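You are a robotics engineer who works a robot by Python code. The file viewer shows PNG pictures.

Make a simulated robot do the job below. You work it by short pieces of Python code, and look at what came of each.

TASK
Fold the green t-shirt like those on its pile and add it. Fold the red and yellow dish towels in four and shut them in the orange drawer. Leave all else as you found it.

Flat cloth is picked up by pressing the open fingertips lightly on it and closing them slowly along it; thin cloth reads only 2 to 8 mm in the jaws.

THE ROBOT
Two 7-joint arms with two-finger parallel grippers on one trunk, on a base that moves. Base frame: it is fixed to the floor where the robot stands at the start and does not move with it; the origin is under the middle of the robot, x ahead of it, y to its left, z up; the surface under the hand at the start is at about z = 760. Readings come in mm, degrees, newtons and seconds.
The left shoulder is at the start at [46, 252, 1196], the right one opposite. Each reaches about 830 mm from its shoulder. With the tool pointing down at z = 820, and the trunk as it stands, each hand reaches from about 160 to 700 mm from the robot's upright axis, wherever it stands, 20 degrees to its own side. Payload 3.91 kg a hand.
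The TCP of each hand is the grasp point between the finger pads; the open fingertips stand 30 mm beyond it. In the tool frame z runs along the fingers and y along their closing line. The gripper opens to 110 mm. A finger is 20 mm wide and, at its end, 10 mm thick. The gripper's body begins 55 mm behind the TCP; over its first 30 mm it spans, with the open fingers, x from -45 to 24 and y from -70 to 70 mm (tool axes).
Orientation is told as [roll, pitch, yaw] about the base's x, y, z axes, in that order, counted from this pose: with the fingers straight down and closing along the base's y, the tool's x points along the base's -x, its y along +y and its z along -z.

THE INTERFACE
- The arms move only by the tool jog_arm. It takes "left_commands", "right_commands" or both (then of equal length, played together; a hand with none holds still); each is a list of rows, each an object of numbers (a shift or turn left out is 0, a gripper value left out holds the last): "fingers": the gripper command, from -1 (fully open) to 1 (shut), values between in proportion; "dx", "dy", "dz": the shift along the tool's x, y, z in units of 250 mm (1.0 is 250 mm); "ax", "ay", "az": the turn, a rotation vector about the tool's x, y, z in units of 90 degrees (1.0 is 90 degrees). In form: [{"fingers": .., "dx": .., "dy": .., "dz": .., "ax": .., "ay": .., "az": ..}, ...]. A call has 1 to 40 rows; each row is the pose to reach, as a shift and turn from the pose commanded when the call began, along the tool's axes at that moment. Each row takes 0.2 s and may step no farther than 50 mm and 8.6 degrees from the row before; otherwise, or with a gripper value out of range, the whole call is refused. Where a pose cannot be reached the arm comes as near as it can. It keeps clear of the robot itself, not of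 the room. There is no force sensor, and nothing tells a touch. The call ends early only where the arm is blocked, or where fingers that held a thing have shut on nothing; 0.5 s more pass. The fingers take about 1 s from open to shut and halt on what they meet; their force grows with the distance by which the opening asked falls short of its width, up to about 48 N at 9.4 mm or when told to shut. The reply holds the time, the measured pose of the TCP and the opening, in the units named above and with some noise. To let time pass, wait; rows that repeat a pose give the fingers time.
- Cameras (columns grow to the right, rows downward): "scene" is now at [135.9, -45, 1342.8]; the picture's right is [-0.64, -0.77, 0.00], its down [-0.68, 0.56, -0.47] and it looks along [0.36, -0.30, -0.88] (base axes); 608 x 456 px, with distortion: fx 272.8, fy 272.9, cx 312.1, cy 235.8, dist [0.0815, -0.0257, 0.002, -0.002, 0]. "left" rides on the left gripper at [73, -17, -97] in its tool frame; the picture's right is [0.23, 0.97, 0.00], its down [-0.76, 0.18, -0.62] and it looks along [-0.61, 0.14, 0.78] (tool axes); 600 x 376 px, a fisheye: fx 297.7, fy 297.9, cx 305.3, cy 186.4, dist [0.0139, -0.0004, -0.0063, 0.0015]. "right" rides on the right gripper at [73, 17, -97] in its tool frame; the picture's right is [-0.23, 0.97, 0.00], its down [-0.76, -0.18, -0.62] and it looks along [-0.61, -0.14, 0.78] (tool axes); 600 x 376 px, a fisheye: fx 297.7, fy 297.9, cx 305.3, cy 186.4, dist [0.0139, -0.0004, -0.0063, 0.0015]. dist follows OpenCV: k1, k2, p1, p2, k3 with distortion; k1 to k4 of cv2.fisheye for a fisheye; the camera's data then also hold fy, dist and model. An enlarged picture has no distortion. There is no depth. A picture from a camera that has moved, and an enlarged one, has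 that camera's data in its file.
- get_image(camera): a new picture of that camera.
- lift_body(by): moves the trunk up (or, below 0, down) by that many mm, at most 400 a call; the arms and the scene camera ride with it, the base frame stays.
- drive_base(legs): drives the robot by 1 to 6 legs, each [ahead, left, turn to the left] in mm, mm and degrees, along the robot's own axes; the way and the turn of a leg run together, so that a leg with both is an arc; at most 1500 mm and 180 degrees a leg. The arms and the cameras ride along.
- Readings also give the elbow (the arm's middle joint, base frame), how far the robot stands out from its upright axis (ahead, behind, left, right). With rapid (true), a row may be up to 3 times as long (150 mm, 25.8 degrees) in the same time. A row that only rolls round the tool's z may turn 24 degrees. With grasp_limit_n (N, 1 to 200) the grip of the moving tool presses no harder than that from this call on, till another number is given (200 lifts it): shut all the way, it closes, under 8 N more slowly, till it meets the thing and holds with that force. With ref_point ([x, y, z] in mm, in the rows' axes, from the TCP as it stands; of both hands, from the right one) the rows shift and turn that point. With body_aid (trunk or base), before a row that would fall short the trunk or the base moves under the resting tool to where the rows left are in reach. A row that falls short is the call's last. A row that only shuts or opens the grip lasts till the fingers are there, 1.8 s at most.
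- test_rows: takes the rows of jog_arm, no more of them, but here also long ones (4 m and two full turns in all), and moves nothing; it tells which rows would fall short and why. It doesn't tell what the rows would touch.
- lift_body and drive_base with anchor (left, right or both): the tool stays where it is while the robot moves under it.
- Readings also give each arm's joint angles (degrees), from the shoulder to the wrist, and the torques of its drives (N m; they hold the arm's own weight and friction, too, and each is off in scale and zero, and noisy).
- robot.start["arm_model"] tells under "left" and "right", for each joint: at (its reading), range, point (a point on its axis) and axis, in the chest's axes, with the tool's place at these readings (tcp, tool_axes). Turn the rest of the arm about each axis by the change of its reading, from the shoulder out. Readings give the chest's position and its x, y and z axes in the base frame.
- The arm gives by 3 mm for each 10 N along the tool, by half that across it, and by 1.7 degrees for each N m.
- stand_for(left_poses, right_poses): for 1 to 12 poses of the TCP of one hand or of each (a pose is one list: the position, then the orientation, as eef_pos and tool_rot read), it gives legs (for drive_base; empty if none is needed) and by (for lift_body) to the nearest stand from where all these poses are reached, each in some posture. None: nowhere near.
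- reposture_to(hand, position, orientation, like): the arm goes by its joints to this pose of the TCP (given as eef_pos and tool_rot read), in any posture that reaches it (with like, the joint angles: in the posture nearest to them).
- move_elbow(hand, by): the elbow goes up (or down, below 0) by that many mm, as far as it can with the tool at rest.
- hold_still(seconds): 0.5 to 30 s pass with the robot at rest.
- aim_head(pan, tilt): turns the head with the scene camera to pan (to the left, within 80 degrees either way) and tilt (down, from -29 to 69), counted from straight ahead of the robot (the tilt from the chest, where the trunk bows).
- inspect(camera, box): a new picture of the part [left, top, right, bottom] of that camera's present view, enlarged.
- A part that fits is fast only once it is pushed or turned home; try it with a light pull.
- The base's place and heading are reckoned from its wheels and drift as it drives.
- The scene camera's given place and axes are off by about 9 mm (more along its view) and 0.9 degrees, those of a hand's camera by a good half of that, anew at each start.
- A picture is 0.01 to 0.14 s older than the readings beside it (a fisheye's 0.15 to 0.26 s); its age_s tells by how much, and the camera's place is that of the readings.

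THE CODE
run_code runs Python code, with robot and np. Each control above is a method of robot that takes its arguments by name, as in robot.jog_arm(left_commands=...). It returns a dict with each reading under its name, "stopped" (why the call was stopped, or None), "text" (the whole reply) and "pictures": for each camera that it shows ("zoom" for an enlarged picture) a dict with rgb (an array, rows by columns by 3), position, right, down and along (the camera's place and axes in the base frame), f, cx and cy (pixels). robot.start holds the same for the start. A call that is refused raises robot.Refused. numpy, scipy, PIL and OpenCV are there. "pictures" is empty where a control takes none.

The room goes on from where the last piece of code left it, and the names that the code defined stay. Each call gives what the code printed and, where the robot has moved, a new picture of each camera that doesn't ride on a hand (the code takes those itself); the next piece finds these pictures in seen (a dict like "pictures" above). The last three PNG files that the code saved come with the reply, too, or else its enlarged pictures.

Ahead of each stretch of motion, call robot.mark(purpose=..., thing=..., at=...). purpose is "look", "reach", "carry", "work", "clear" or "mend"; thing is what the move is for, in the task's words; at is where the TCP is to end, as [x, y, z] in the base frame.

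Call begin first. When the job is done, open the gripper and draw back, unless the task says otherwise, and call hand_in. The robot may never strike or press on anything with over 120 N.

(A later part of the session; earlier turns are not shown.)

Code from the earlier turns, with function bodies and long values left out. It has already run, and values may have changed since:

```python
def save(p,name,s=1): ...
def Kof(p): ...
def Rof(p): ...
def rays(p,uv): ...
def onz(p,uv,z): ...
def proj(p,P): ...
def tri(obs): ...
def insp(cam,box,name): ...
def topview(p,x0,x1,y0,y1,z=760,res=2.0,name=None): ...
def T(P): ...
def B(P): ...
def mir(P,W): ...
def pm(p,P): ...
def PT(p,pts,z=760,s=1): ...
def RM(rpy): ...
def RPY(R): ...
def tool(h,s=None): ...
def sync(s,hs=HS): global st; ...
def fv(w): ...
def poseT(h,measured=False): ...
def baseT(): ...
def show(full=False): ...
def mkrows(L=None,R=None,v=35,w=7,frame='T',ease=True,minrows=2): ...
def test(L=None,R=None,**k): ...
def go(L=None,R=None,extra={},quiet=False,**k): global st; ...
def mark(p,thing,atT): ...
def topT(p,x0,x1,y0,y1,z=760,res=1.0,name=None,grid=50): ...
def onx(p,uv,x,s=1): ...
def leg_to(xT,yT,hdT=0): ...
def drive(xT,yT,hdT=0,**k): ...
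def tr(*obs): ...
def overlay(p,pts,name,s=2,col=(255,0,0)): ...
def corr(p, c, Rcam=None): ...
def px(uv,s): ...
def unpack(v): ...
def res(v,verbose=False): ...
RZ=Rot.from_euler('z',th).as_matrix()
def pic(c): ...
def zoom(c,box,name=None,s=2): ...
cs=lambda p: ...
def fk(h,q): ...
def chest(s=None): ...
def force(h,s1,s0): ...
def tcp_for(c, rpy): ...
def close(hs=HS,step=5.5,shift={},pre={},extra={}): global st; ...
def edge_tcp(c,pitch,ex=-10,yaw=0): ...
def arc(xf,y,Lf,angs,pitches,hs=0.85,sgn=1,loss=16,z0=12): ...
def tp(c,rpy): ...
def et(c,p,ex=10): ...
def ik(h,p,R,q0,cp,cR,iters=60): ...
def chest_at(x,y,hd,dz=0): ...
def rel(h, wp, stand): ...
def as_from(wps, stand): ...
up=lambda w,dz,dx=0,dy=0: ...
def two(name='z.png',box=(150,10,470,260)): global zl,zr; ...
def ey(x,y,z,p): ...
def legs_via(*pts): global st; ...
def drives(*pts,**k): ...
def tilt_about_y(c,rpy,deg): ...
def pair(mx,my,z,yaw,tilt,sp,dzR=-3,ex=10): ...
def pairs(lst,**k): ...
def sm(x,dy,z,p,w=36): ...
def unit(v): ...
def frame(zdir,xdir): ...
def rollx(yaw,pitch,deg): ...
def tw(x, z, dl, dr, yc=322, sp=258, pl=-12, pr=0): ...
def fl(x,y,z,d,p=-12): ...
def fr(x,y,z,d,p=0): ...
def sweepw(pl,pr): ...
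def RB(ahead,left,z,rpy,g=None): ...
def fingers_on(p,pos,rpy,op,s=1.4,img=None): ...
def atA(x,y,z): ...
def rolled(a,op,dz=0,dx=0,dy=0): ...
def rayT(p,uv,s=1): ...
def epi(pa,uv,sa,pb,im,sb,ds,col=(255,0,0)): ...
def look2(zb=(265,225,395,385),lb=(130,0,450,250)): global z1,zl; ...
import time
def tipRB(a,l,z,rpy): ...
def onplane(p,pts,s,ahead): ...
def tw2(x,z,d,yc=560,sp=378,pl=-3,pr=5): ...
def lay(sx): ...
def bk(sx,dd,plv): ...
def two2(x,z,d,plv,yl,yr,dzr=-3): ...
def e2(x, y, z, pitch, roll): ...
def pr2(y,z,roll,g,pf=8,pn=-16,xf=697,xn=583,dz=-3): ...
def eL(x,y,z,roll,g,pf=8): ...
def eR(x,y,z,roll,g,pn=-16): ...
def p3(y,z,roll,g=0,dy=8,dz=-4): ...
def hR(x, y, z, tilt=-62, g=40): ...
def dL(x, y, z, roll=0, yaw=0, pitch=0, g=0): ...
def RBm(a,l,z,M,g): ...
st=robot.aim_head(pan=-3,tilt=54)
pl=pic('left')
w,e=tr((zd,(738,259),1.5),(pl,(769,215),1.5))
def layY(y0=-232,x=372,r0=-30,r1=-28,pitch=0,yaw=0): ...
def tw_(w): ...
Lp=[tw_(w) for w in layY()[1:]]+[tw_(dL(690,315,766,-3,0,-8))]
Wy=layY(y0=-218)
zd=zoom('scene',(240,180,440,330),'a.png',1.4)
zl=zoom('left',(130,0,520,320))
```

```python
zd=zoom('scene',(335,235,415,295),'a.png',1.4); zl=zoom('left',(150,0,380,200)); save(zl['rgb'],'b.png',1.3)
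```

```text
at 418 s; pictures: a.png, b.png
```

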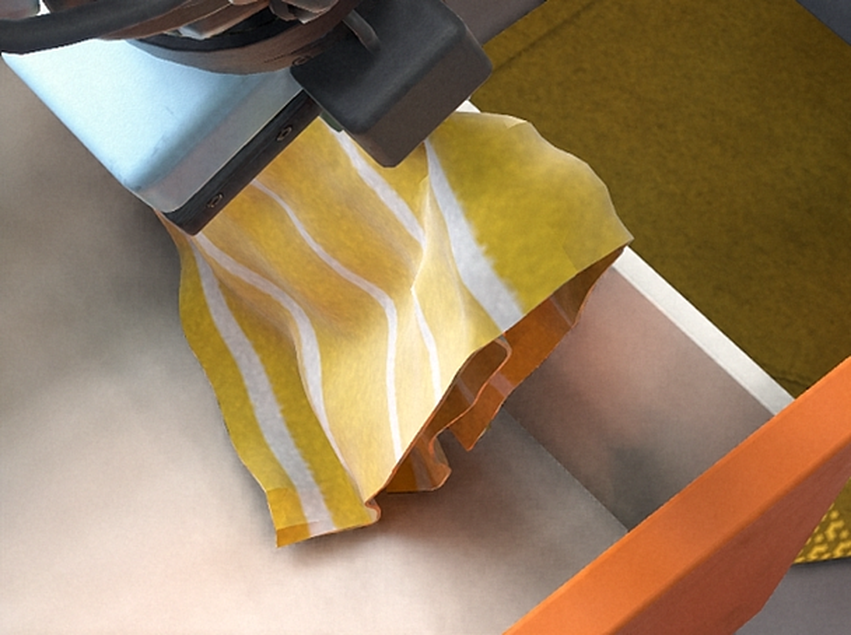

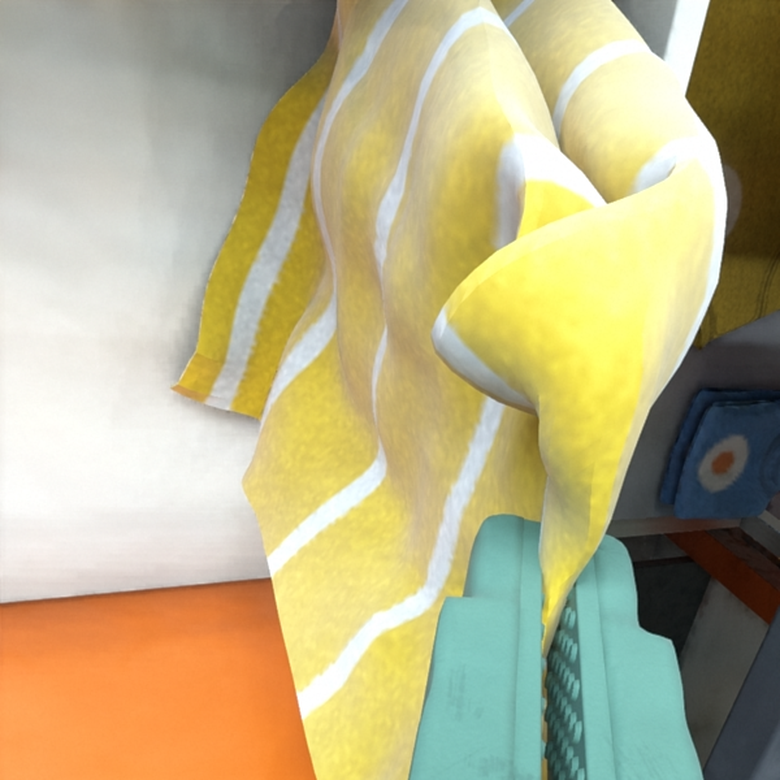

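```python
print('lip corner',tr((zd,(278,546),1.4),(zl,(171,389),1.3)))
print('lip stripe',tr((zd,(322,532),1.4),(zl,(222,407),1.3)))
print('lip mid',tr((zd,(179,315),1.4),(zl,(255,140),1.3)))
print('bulge',tr((zd,(470,357),1.4),(zl,(243,483),1.3)))
for zz in (620,635,650): print(zz,PT(zd,[(388,492),(447,480),(470,450),(380,515)],zz,1.4))
```

```text
lip corner (array([ 339.2, -187. ,  624.9]), [1.7, 1.7])
lip stripe (array([ 334.6, -200.7,  625.8]), [2.9, 2.9])
lip mid (array([ 409.4, -210.9,  631.5]), [1.3, 1.3])
bulge (array([ 333.9, -210. ,  698.1]), [18.9, 18.9])
620 [[ 334.7 -224.1  620. ]
 [ 327.3 -240.3  620. ]
 [ 330.3 -252.4  620. ]
 [ 330.8 -217.2  620. ]]
635 [[ 330.7 -216.7  635. ]
 [ 323.6 -232.5  635. ]
 [ 326.4 -244.4  635. ]
 [ 327.  -209.9  635. ]]
650 [[ 326.8 -209.3  650. ]
 [ 319.8 -224.8  650. ]
 [ 322.5 -236.4  650. ]
 [ 323.1 -202.7  650. ]]
at 418 s; pictures: none, as the robot has not moved
```

```python
mark('mend','yellow dish towel',dL(372,-226,818,-30)[0])
go([dL(372,-226,818,-30)],None,v=12)
time.sleep(2)
zd=zoom('scene',(335,230,415,290),'a.png',1.4); zl=zoom('left',(150,0,380,200)); save(zl['rgb'],'b.png',1.3)
```

```text
l T [ 371.7 -211.2  843.8] [ 30.   -0.1 179.9] err [-0.3 -0.2 -0.2] w 3.7 elb [ 393.2  187.2 1060. ]
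r T [194.7 -68.2 675.6] [-62.3   0.3  90.3] err [6.4 0.4 0.5] w 11.5 elb [-145.7 -232.1  961.1]
base (array([  8.3, 237.6]), np.float64(-34.400000000000006)) chest [  32.8  221.3 1200. ] clock 419.1 stopped None
at 420 s; pictures: scene, a.png, b.png
```

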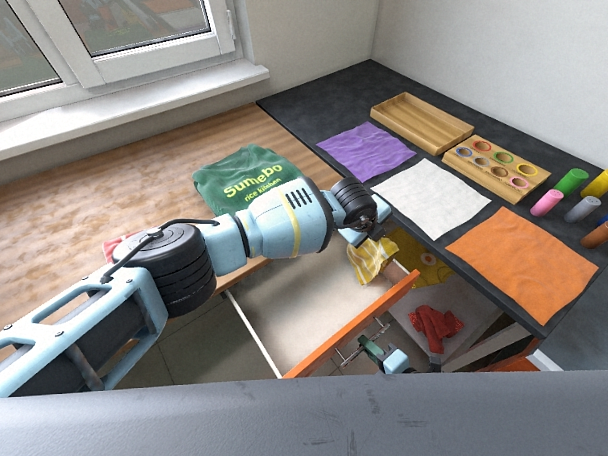

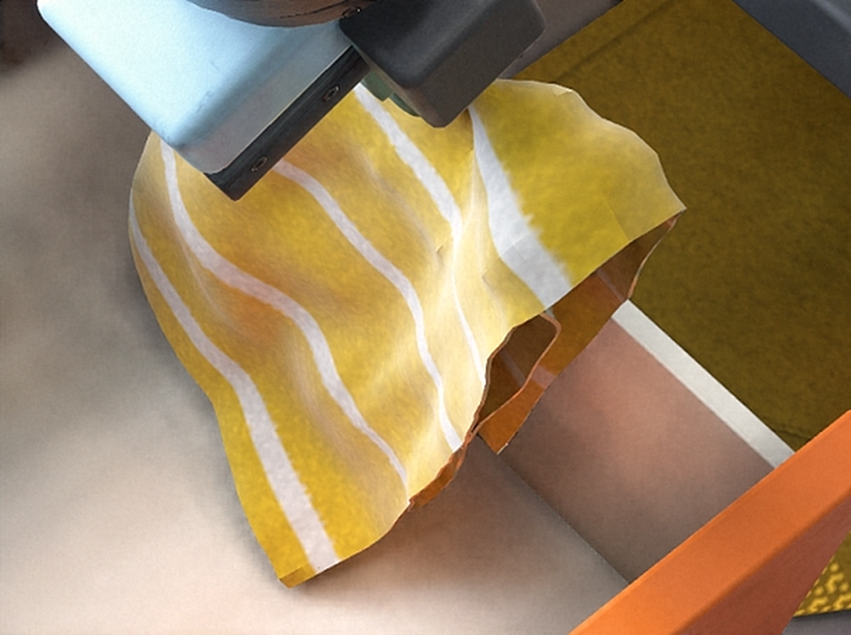

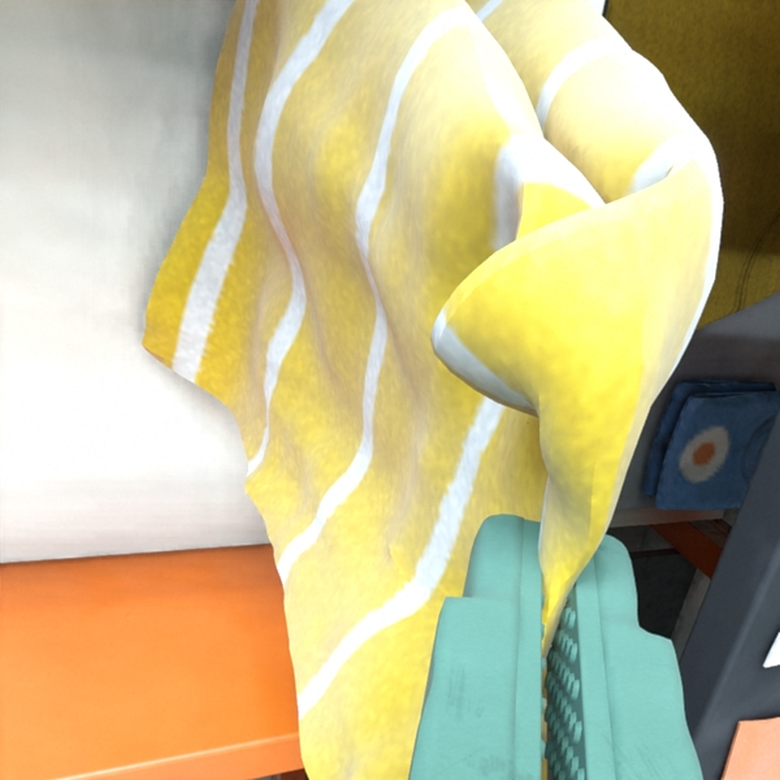

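```python
print(tr((zd,(290,586),1.4),(zl,(143,345),1.3)))
W=[dL(374,-236,836,-28),dL(374,-228,822,-28),dL(374,-190,800,-28),dL(374,-130,753,-28),dL(374,-76,695,-28),dL(374,-46,645,-28)]
r_=test(W+[dL(374,-42,630,-28)],None,v=20)
if 'every row' in r_['text']:
    mark('carry','yellow dish towel',dL(374,-42,630,-28)[0])
    go(W[:1],None,v=10,quiet=True); time.sleep(1.5)
    zd=zoom('scene',(335,225,415,285),'a.png',1.4); zl=zoom('left',(150,0,380,200)); save(zl['rgb'],'b.png',1.3)
```

```text
(array([ 341.5, -193.3,  620.8]), [0.8, 0.8])
18 rows: every row is in reach
at 422 s; pictures: scene, a.png, b.png
```

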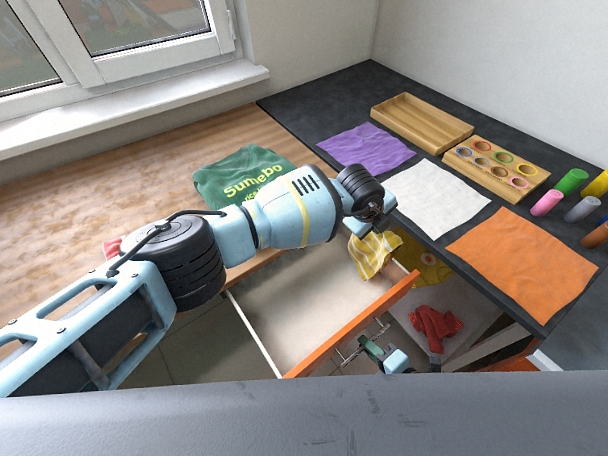

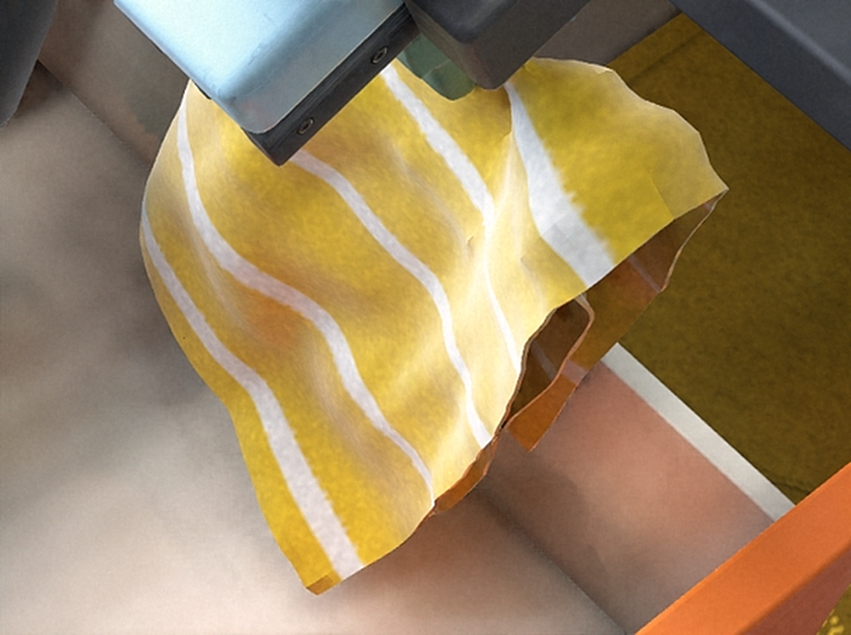

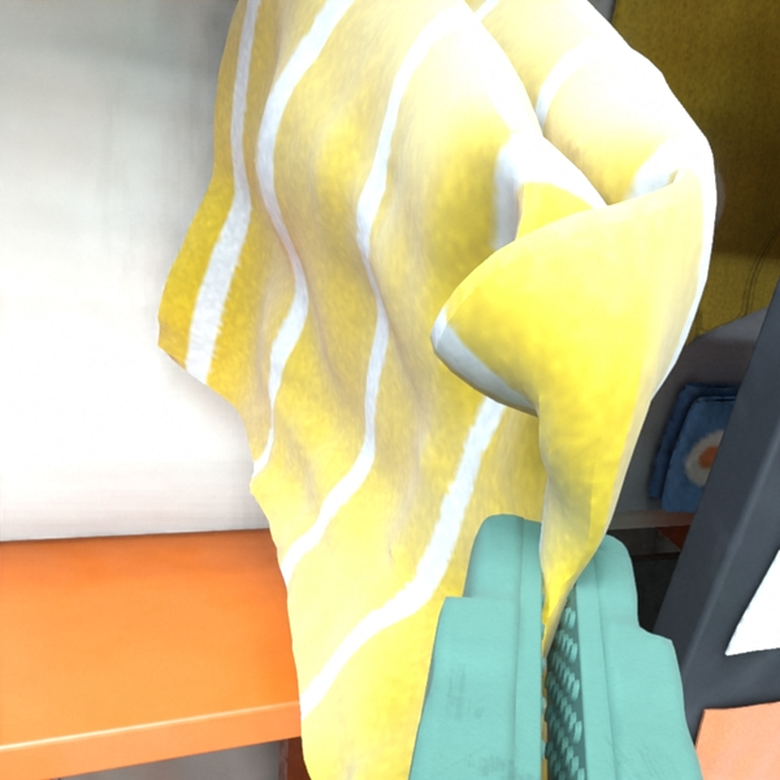

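```python
W=[dL(374,-232,816,-28),dL(374,-188,806,-28),dL(374,-128,760,-28),dL(374,-72,698,-28),dL(374,-42,648,-28)]
r_=test(W+[dL(374,-38,630,-28)],None,v=20)
go(W,None,v=20)
time.sleep(1)
p=pic('scene'); zd=zoom('scene',(260,205,420,325),'a.png',1.4); zl=zoom('left',(150,0,520,300)); save(zl['rgb'],'b.png',1.3)
```

```text
17 rows: every row is in reach
l T [374.1 -27.7 673.7] [  28.1    0.  -179.9] err [ 0.1  0.2 -0.8] w 3.7 elb [432.1 332.3 978.1]
r T [194.4 -68.4 675.7] [-62.4   0.3  90.3] err [6.1 0.3 0.6] w 11.5 elb [-146.6 -232.6  961. ]
base (array([  8.3, 237.6]), np.float64(-34.400000000000006)) chest [  33.   221.2 1199.3] clock 425.3 stopped None
at 425 s; pictures: scene, a.png, b.png
```

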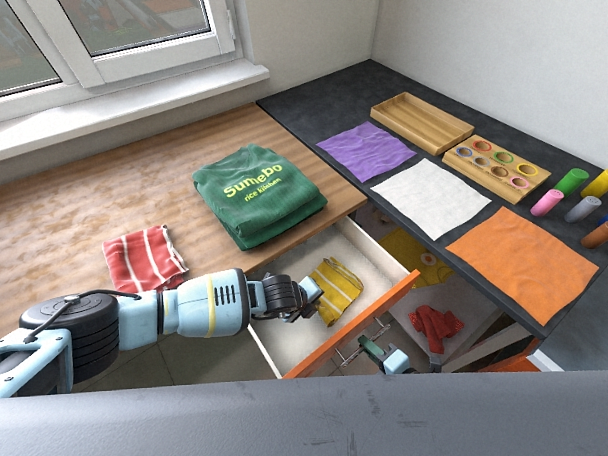

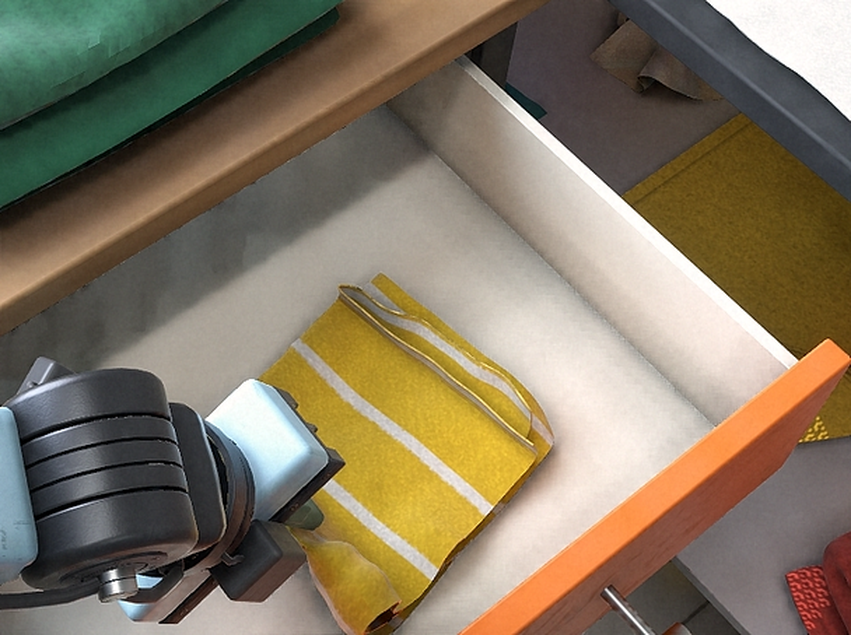

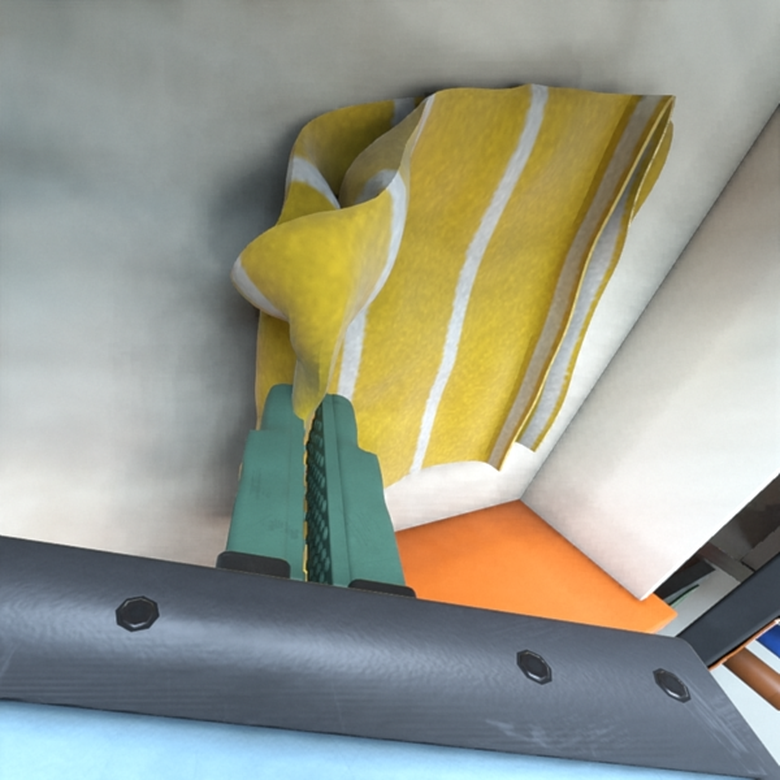

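```python
W=[dL(374,-33,634,-25),dL(374,-31,636,-20,g=22),dL(374,-5,635,-12,g=22),dL(374,24,634,-4,g=18),dL(374,27,680,-6,g=12)]
r_=test(W,None,v=14)
if 'every row' in r_['text']:
    go(W[:1],None,v=12,quiet=True)
    mark('clear','yellow dish towel',W[-1][0])
    go(W[1:],None,v=14,w=5)
    p=pic('scene'); topT(p,230,560,-320,180,z=628,res=0.55,name='a.png'); zl=zoom('left',(150,0,520,300)); save(zl['rgb'],'b.png',1.3)
```

```text
11 rows: every row is in reach
l T [374.2  29.3 709.3] [   5.9   -0.2 -179.9] err [ 0.2 -0.9 -0.5] w 10.9 elb [ 457.1  322.7 1015. ]
r T [194.3 -68.4 675.7] [-62.4   0.3  90.3] err [5.9 0.2 0.6] w 11.5 elb [-146.6 -232.6  961. ]
base (array([  8.3, 237.6]), np.float64(-34.400000000000006)) chest [  32.8  221.2 1199.8] clock 428.8 stopped None
at 429 s; pictures: scene, a.png, b.png
```

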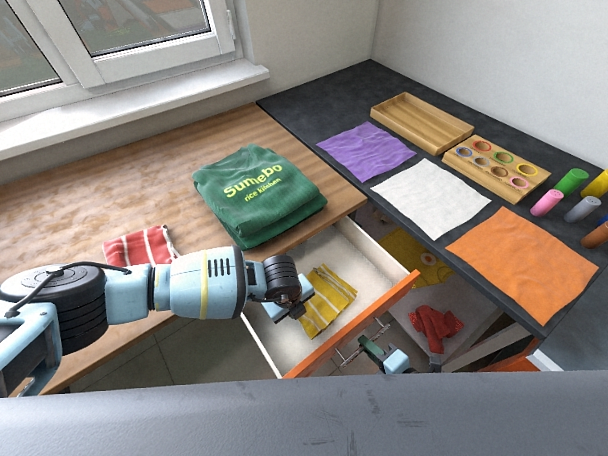

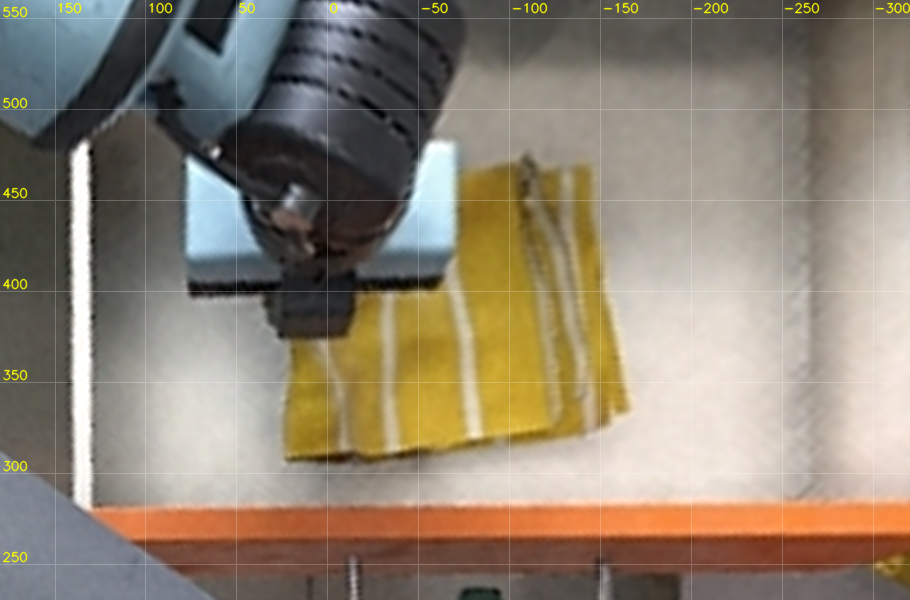

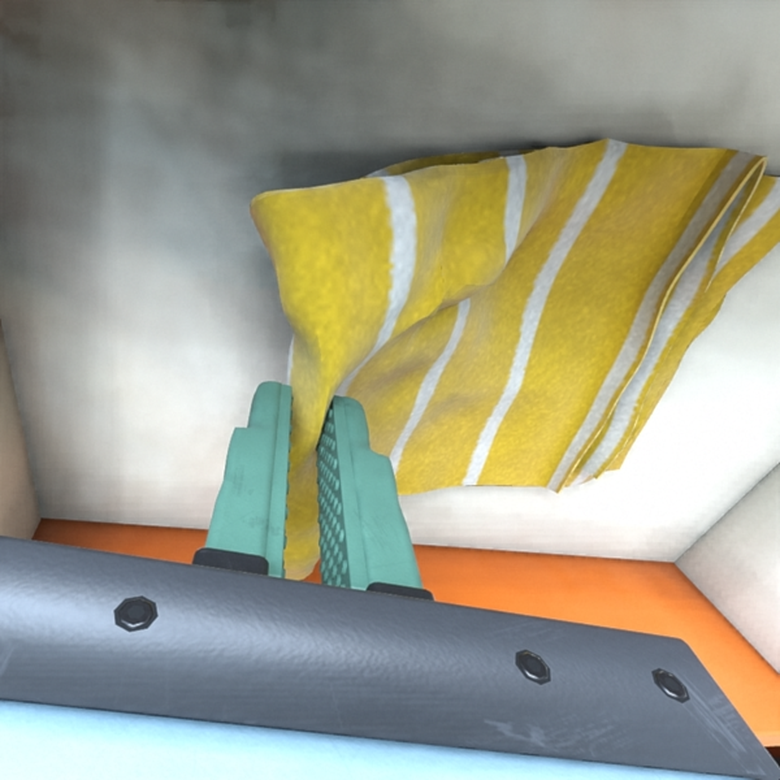

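```python
zd=zoom('scene',(270,255,370,345),'a.png',1.5); zl=zoom('left',(215,100,395,280)); save(zl['rgb'],'b.png',1.3); zr=zoom('right',(100,0,500,330)); save(zr['rgb'],'c.png',1)
```

```text
at 429 s; pictures: a.png, b.png, c.png
```

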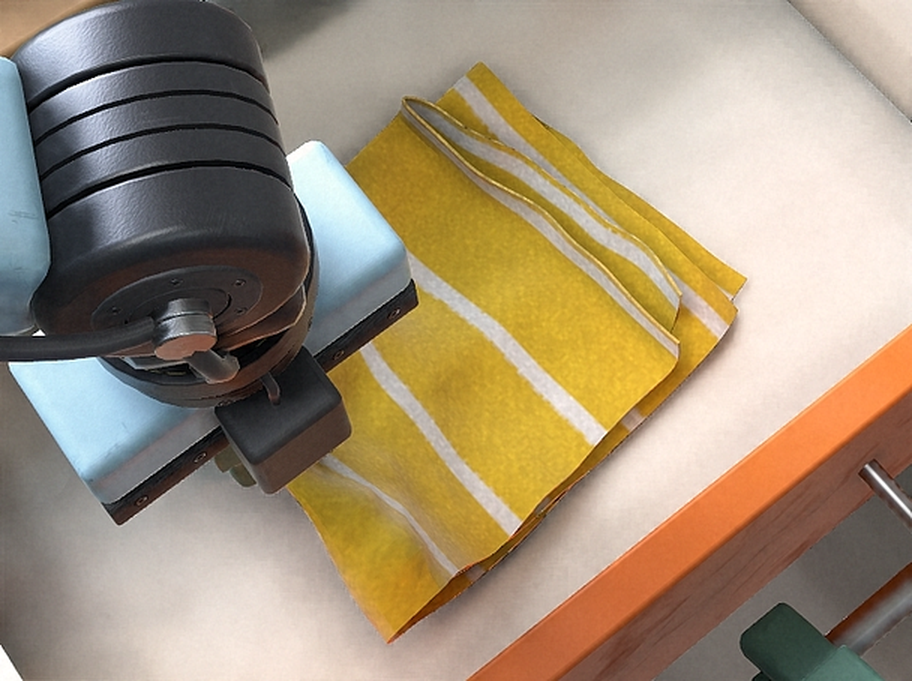

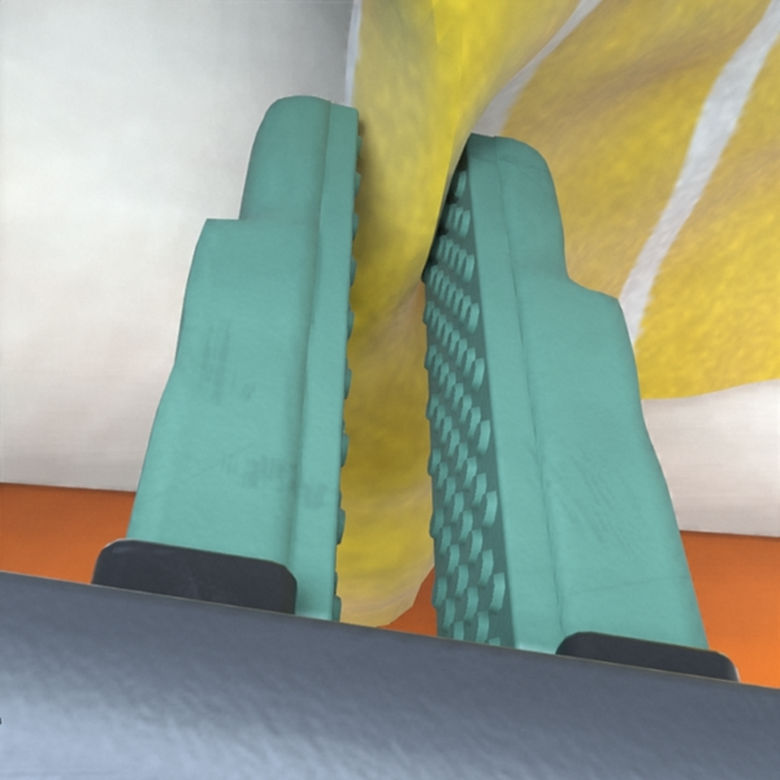

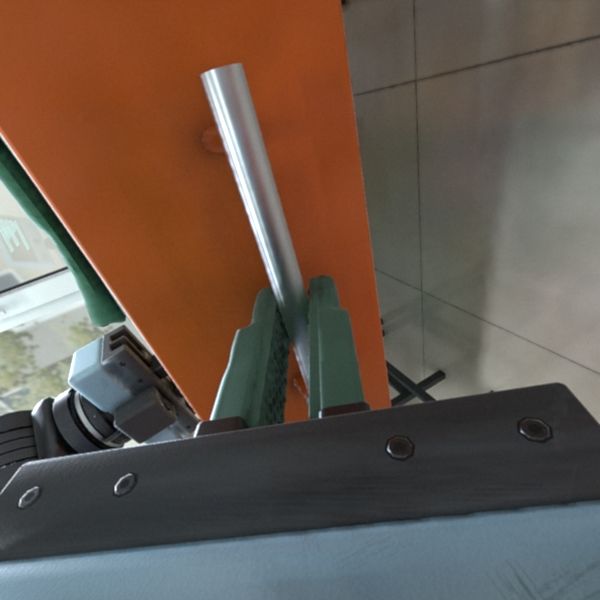

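```python
mark('mend','yellow dish towel',dL(376,40,700,-6)[0])
go([dL(375,33,682,-8,g=40),dL(378,40,705,-8,g=46)],None,v=12)
time.sleep(1)
zd=zoom('scene',(255,250,375,360),'a.png',1.5); zl=zoom('left',(150,0,520,300)); save(zl['rgb'],'b.png',1.3)
```

```text
l T [378.3  43.7 734. ] [   7.9   -0.1 -179.9] err [ 0.3 -0.5 -0.7] w 45.9 elb [ 471.9  343.6 1029. ]
r T [194.2 -68.3 675.7] [-62.4   0.3  90.3] err [5.9 0.3 0.6] w 11.5 elb [-146.6 -232.6  961. ]
base (array([  8.3, 237.6]), np.float64(-34.400000000000006)) chest [  32.6  221.3 1200.1] clock 430.3 stopped None
at 430 s; pictures: scene, a.png, b.png
```

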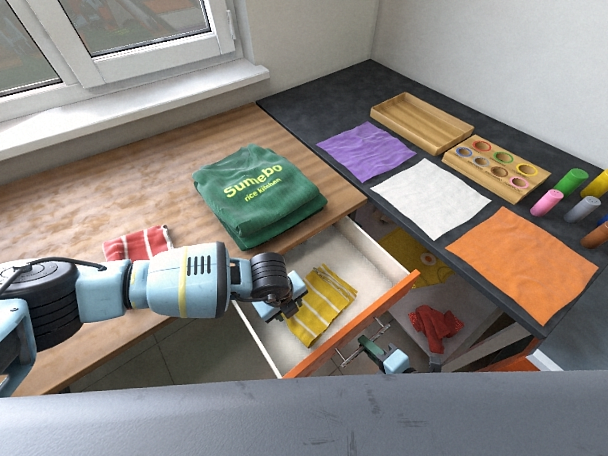

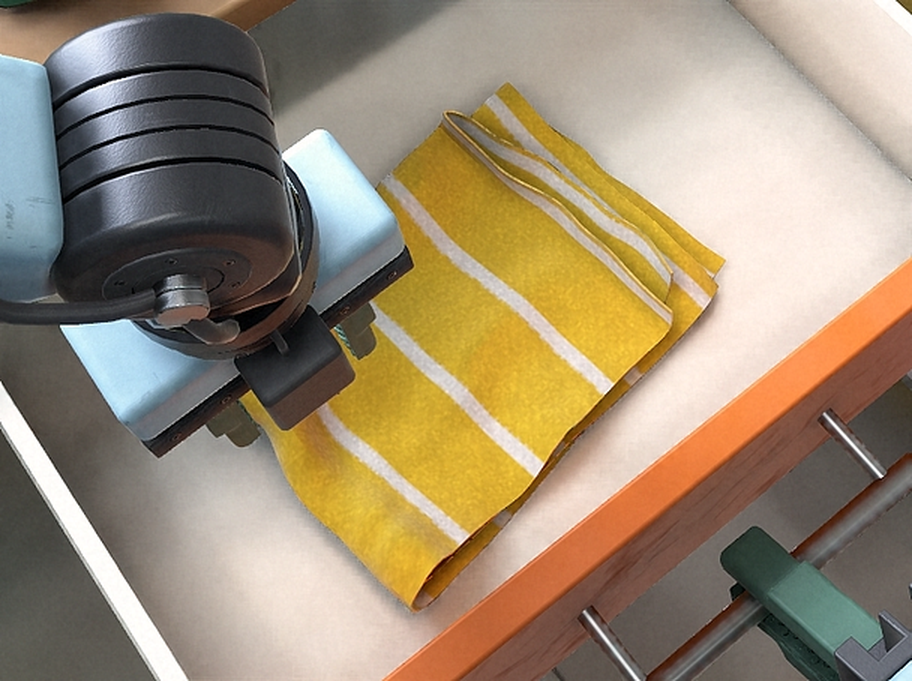

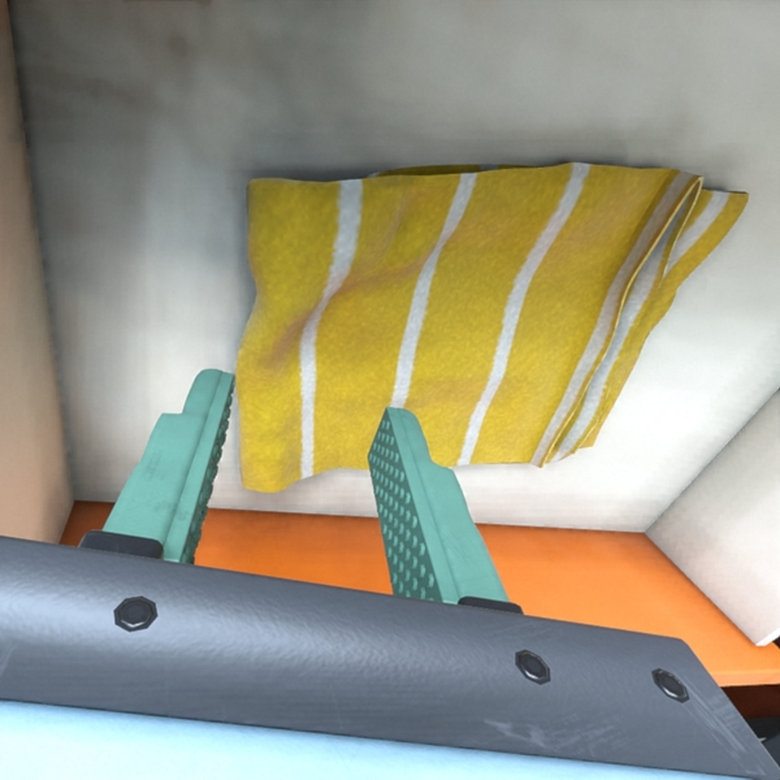

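```python
print('top far corner',tr((zd,(446,112),1.5),(zl,(701,177),1.3)))
print('top near corner',tr((zd,(669,312),1.5),(zl,(531,464),1.3)))
print('bottom far corner',tr((zd,(508,83),1.5),(zl,(747,193),1.3)))
print('bottom near corner',tr((zd,(725,260),1.5),(zl,(595,447),1.3)))
print('stripe8 near',tr((zd,(610,390),1.5),(zl,(463,463),1.3)),'far',tr((zd,(385,181),1.5),(zl,(580,164),1.3)))
print('fold near',tr((zd,(416,608),1.5),(zl,(247,490),1.3)))
print('fold far',PT(zl,[(250,181),(243,330)],635,1.3))
topT(zd,270,500,-200,100,z=630,res=0.35,name='a.png')
```

```text
top far corner (array([ 468.6, -106.1,  639.8]), [0.9, 0.9])
top near corner (array([ 327. , -125.5,  632.6]), [1.4, 1.4])
bottom far corner (array([ 469.7, -145.6,  625.8]), [1.0, 1.0])
bottom near corner (array([ 336. , -170.9,  620. ]), [1.6, 1.6])
stripe8 near (array([317.7, -84.2, 626.6]), [0.6, 0.6]) far (array([462.5, -65.2, 624.5]), [0.9, 0.9])
fold near (array([292. ,  41.3, 637.9]), [0.3, 0.3])
fold far [[431.5  60.3 635. ]
 [378.4  55.2 635. ]]
at 430 s; pictures: a.png
```

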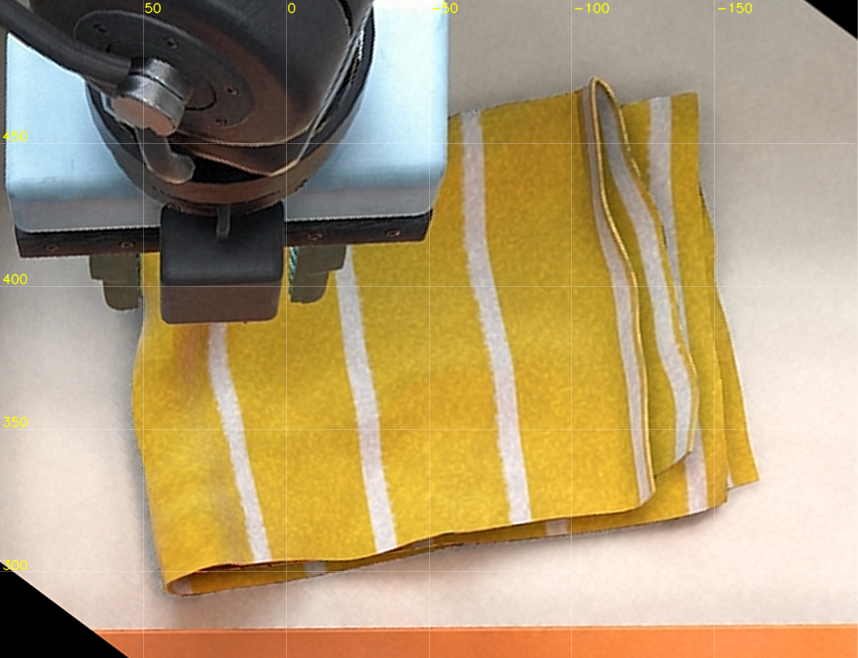

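```python
def sL(x,y,z,p,g,yaw=99):
    ex=-10 if p>0 else 10
    return (edge_tcp([x,y,z],p,ex,yaw),RM([0,p,yaw]),g)
stroke=[dL(385,10,712,-12,-40,0,70),sL(391,-70,675,28,88),sL(392,-80,627,32,88),sL(396,-108,627,34,88),sL(397,-114,632,34,88),sL(402,-150,630,36,88),sL(400,-135,680,30,88)]
push=[sL(372,20,690,5,84),sL(365,80,670,-10,80),sL(365,78,626,-10,80),sL(372,20,626,0,80,95),sL(378,-22,626,10,80,91),sL(378,0,700,10,70,95)]
test(stroke,None,v=25,w=8); test(stroke+push,None,v=40,w=8)
```

```text
20 rows: every row is in reach
29 rows: every row is in reach
at 430 s; pictures: scene
```

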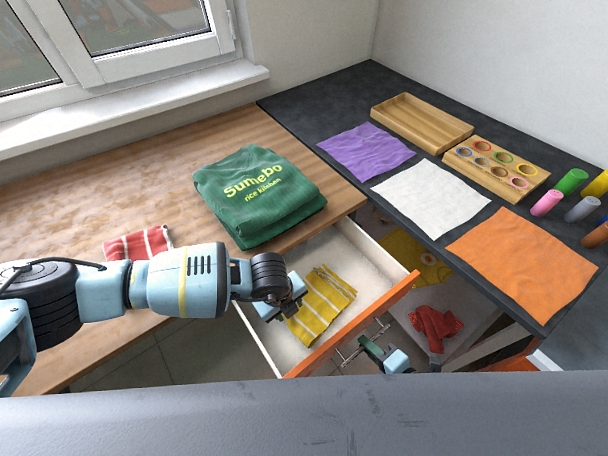

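```python
mark('work','yellow dish towel',stroke[-2][0])
go(stroke[:3],None,v=25,w=8)
zd=zoom('scene',(270,240,390,345),'a.png',1.4); zl=zoom('left',(130,20,470,320)); save(zl['rgb'],'b.png',1.2)
```

```text
l T [390.6 -73.2 657.9] [ 0.  31.9 98.8] err [-0.2 -0.6  0.2] w 86.9 elb [420.  273.1 997.9]
r T [194.  -68.4 675.7] [-62.3   0.3  90.3] err [5.7 0.2 0.6] w 11.5 elb [-146.6 -232.6  961. ]
base (array([  8.3, 237.6]), np.float64(-34.400000000000006)) chest [  32.7  221.2 1199.8] clock 433.7 stopped None
at 434 s; pictures: scene, a.png, b.png
```

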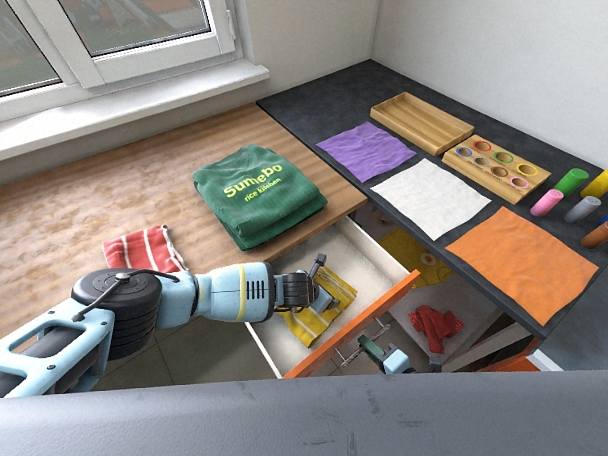

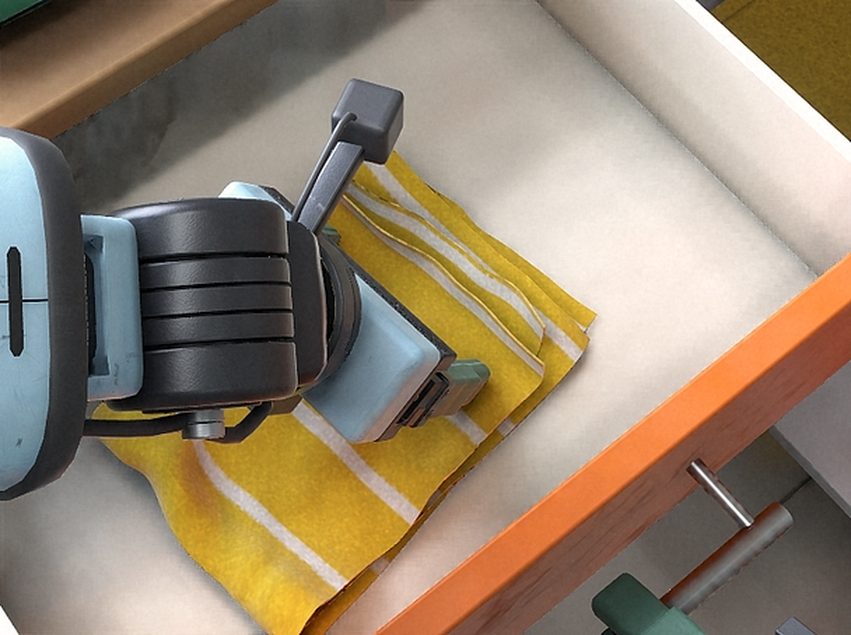

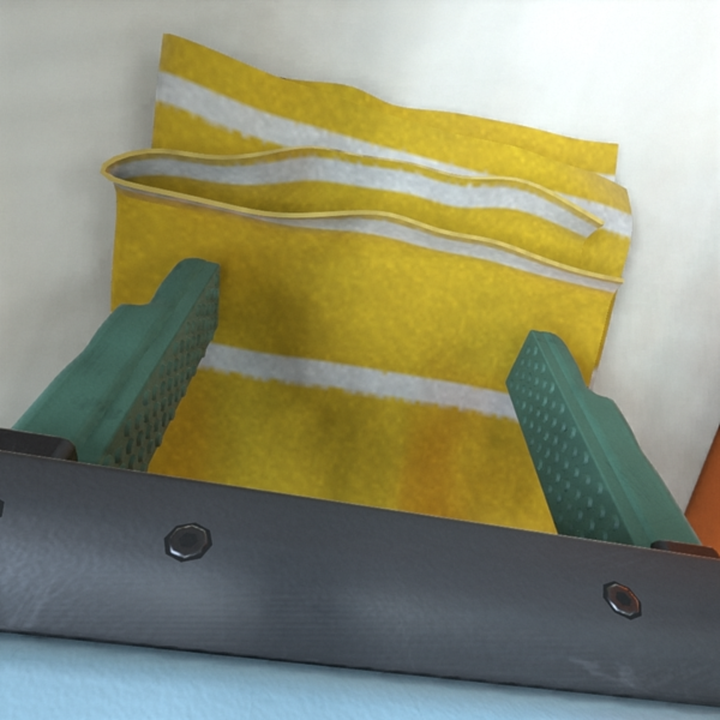

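```python
s0=st
go([sL(392,-82,625.5,32,88),sL(396,-106,625.5,33,88)],None,v=9)
print(force('left',st,s0))
zd=zoom('scene',(270,240,390,345),'a.png',1.4); zl=zoom('left',(130,20,470,320)); save(zl['rgb'],'b.png',1.2)
```

```text
l T [394.  -98.2 656.5] [ 0.  33.  98.9] err [-0.7 -0.1  0.4] w 86.9 elb [ 406.2  249.2 1001.2]
r T [194.  -68.4 675.7] [-62.3   0.3  90.3] err [5.7 0.2 0.6] w 11.5 elb [-146.6 -232.6  961. ]
base (array([  8.3, 237.6]), np.float64(-34.400000000000006)) chest [  32.7  221.4 1199.9] clock 434.9 stopped None
[-0.7  1.8  2.4]
at 435 s; pictures: scene, a.png, b.png
```

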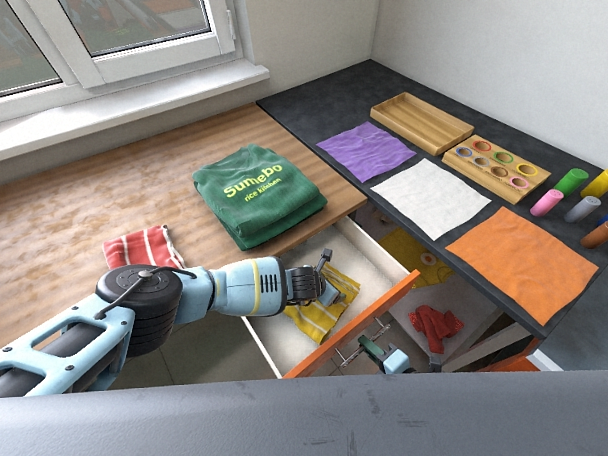

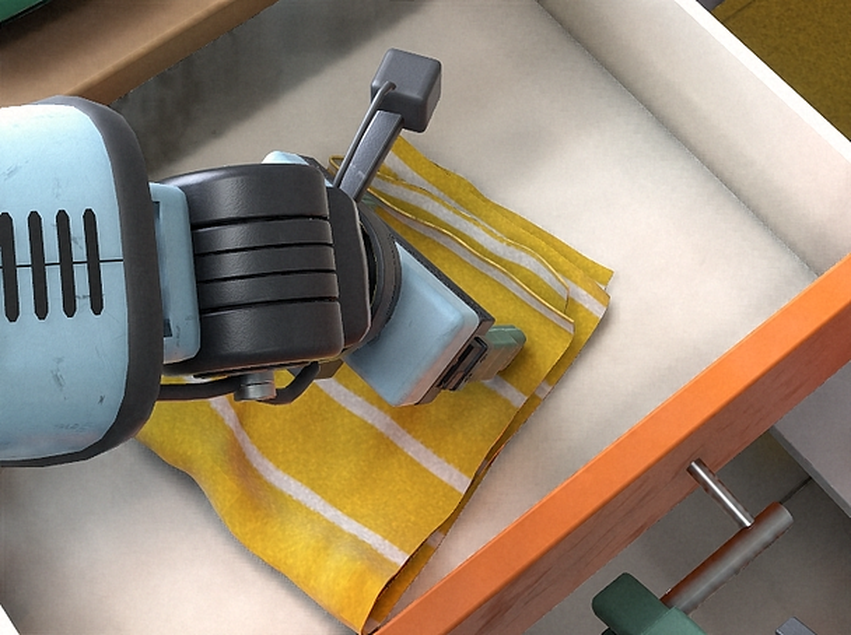

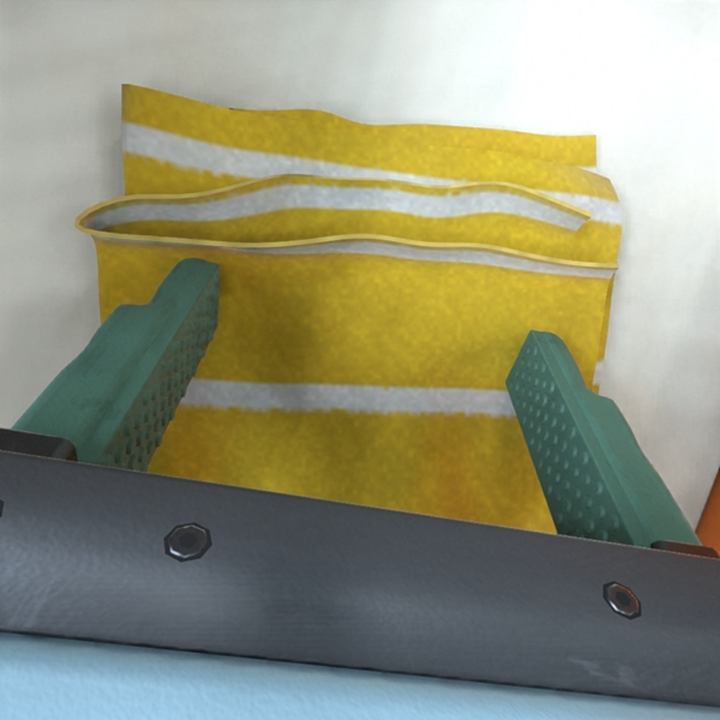

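```python
a_=tr((zd,(331,160),1.4),(zl,(78,222),1.2)); b_=tr((zd,(573,322),1.4),(zl,(617,268),1.2)); print(a_,b_)
print('lip over far finger',PT(zl,[(190,241)],638,1.2),'near',PT(zl,[(535,254)],634,1.2), 'second lip',PT(zl,[(200,192),(530,186)],634,1.2))
print('bottom corners',PT(zl,[(123,85),(596,136)],621,1.2))
print('fold',PT(zd,[(368,632),(225,540),(137,437)],632,1.4))
for w in (sL(400,-150,624,34,88,104),sL(400,-160,624,36,88,92),sL(400,-170,624,38,88,92)):
    test([sL(396,-110,650,33,88,102),w],None)
```

```text
(array([ 476.8, -114.7,  632.8]), [3.0, 3.0]) (array([ 334.9, -154.9,  633.6]), [2.3, 2.3])
lip over far finger [[ 450.7 -120.1  638. ]] near [[ 360.  -151.9  634. ]] second lip [[ 453.2 -133.5  634. ]
 [ 368.5 -169.   634. ]]
bottom corners [[ 485.1 -155.8  621. ]
 [ 350.1 -196.8  621. ]]
fold [[281.6  11.3 632. ]
 [349.6  37.6 632. ]
 [411.5  42.9 632. ]]
4 rows: every row is in reach
4 rows: every row is in reach
5 rows: every row is in reach
at 435 s; pictures: scene
```

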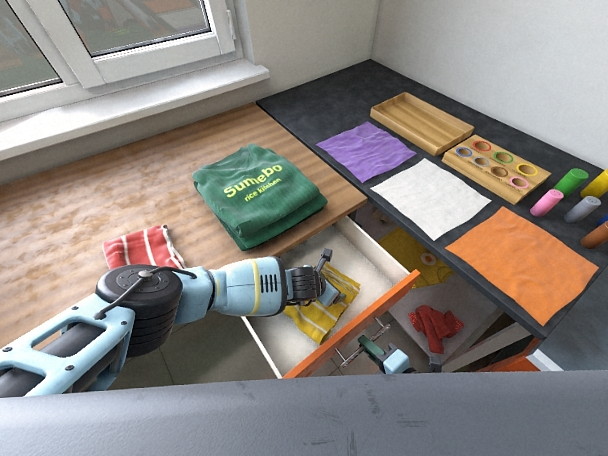

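```python
def sL(x,y,z,p,g,yaw=99,r=1.2):
    R=RM([r,p,yaw]); ex=-10 if p>0 else 10
    return (np.array([x,y,z],float)-R@[ex,0,30.],R,g)
for yend,pe,xe in ((-180,38,392),(-195,42,388),(-205,46,385),(-215,48,380)):
    W=[sL(397,-110,646,33,88,103),sL(402.5,-131,642,33,88,107),sL(407,-146,623.5,34,88,107),sL(xe,yend,623.5,pe,88,92),sL(xe,yend+15,690,pe,88,92)]
    print(yend,end=' '); test(W,None,v=14,w=4)
```

```text
-180 16 rows: every row is in reach
-195 16 rows: left hand would fall short: row 9, 10, 11, 12 (row 9: the arm would meet the robot's body; short by 8.0 mm and 2.0 degrees; another posture of the arm reaches the last pose; with body_aid the robot looks for a place from which the rows are in reach)
-205 16 rows: left hand would fall short: row 9, 10, 11, 12 (row 9: the arm would meet the robot's body; short by 13.0 mm and 4.0 degrees; another posture of the arm reaches the last pose; with body_aid the robot looks for a place from which the rows are in reach)
-215 17 rows: left hand would fall short: row 9, 10, 11, 12, 13, 14 (row 9: the arm would meet the robot's body; short by 12.0 mm and 3.0 degrees; another posture of the arm reaches the last pose; with body_aid the robot looks for a place from which the rows are in reach)
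at 435 s; pictures: scene
```

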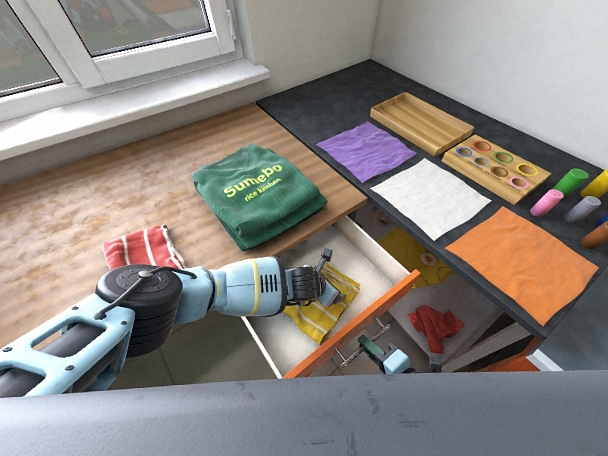

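```python
W=[sL(397,-110,646,33,88,103),sL(402.5,-131,642,33,88,107),sL(407,-146,623.5,34,88,107)]
mark('work','yellow dish towel',sL(392,-180,623.5,38,88,92)[0])
go(W,None,v=13,w=4); print(force('left',st,s0))
zl=zoom('left',(130,20,470,320)); save(zl['rgb'],'c.png',1.0)
go([sL(392,-180,623.5,38,88,91),sL(392,-178,645,37,88,91),sL(390,-115,662,32,88,91)],None,v=14,w=4)
zd=zoom('scene',(270,230,400,345),'a.png',1.4); zl=zoom('left',(130,0,470,320)); save(zl['rgb'],'b.png',1.2)
```

```text
l T [ 405.4 -138.8  656.6] [  0.9  34.1 106.8] err [ 0.3 -1.1  2.6] w 86.9 elb [364.5 214.4 993.9]
r T [193.9 -68.4 675.7] [-62.3   0.3  90.3] err [5.6 0.3 0.6] w 11.5 elb [-146.7 -232.9  962.1]
base (array([  8.3, 237.6]), np.float64(-34.400000000000006)) chest [  32.   222.  1200.1] clock 436.8 stopped None
[-3.1 10.1 14.3]
!! None ["left hand out of reach, approached as far as the arm can: row 5 (row 5: the arm would meet the robot's body; short by 3.0 mm and 4.0 degrees)", "left joints allow a turn about the tool's z of: [150.0, 0.0]", 'trunk travel left (down, up): [-450.0, 64.0]']
l T [ 396.2 -169.8  657.2] [ 0.2 37.6 94.2] err [0. 0. 0.] w 86.9 elb [312.5 182.9 989.1]
r T [193.5 -68.3 675.5] [-62.3   0.3  90.3] err [5.2 0.4 0.4] w 11.5 elb [-146.7 -232.9  962.1]
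base (array([  8.3, 237.6]), np.float64(-34.400000000000006)) chest [  31.9  222.2 1200.1] clock 438.1 stopped None
at 438 s; pictures: scene, c.png, a.png, b.png
```

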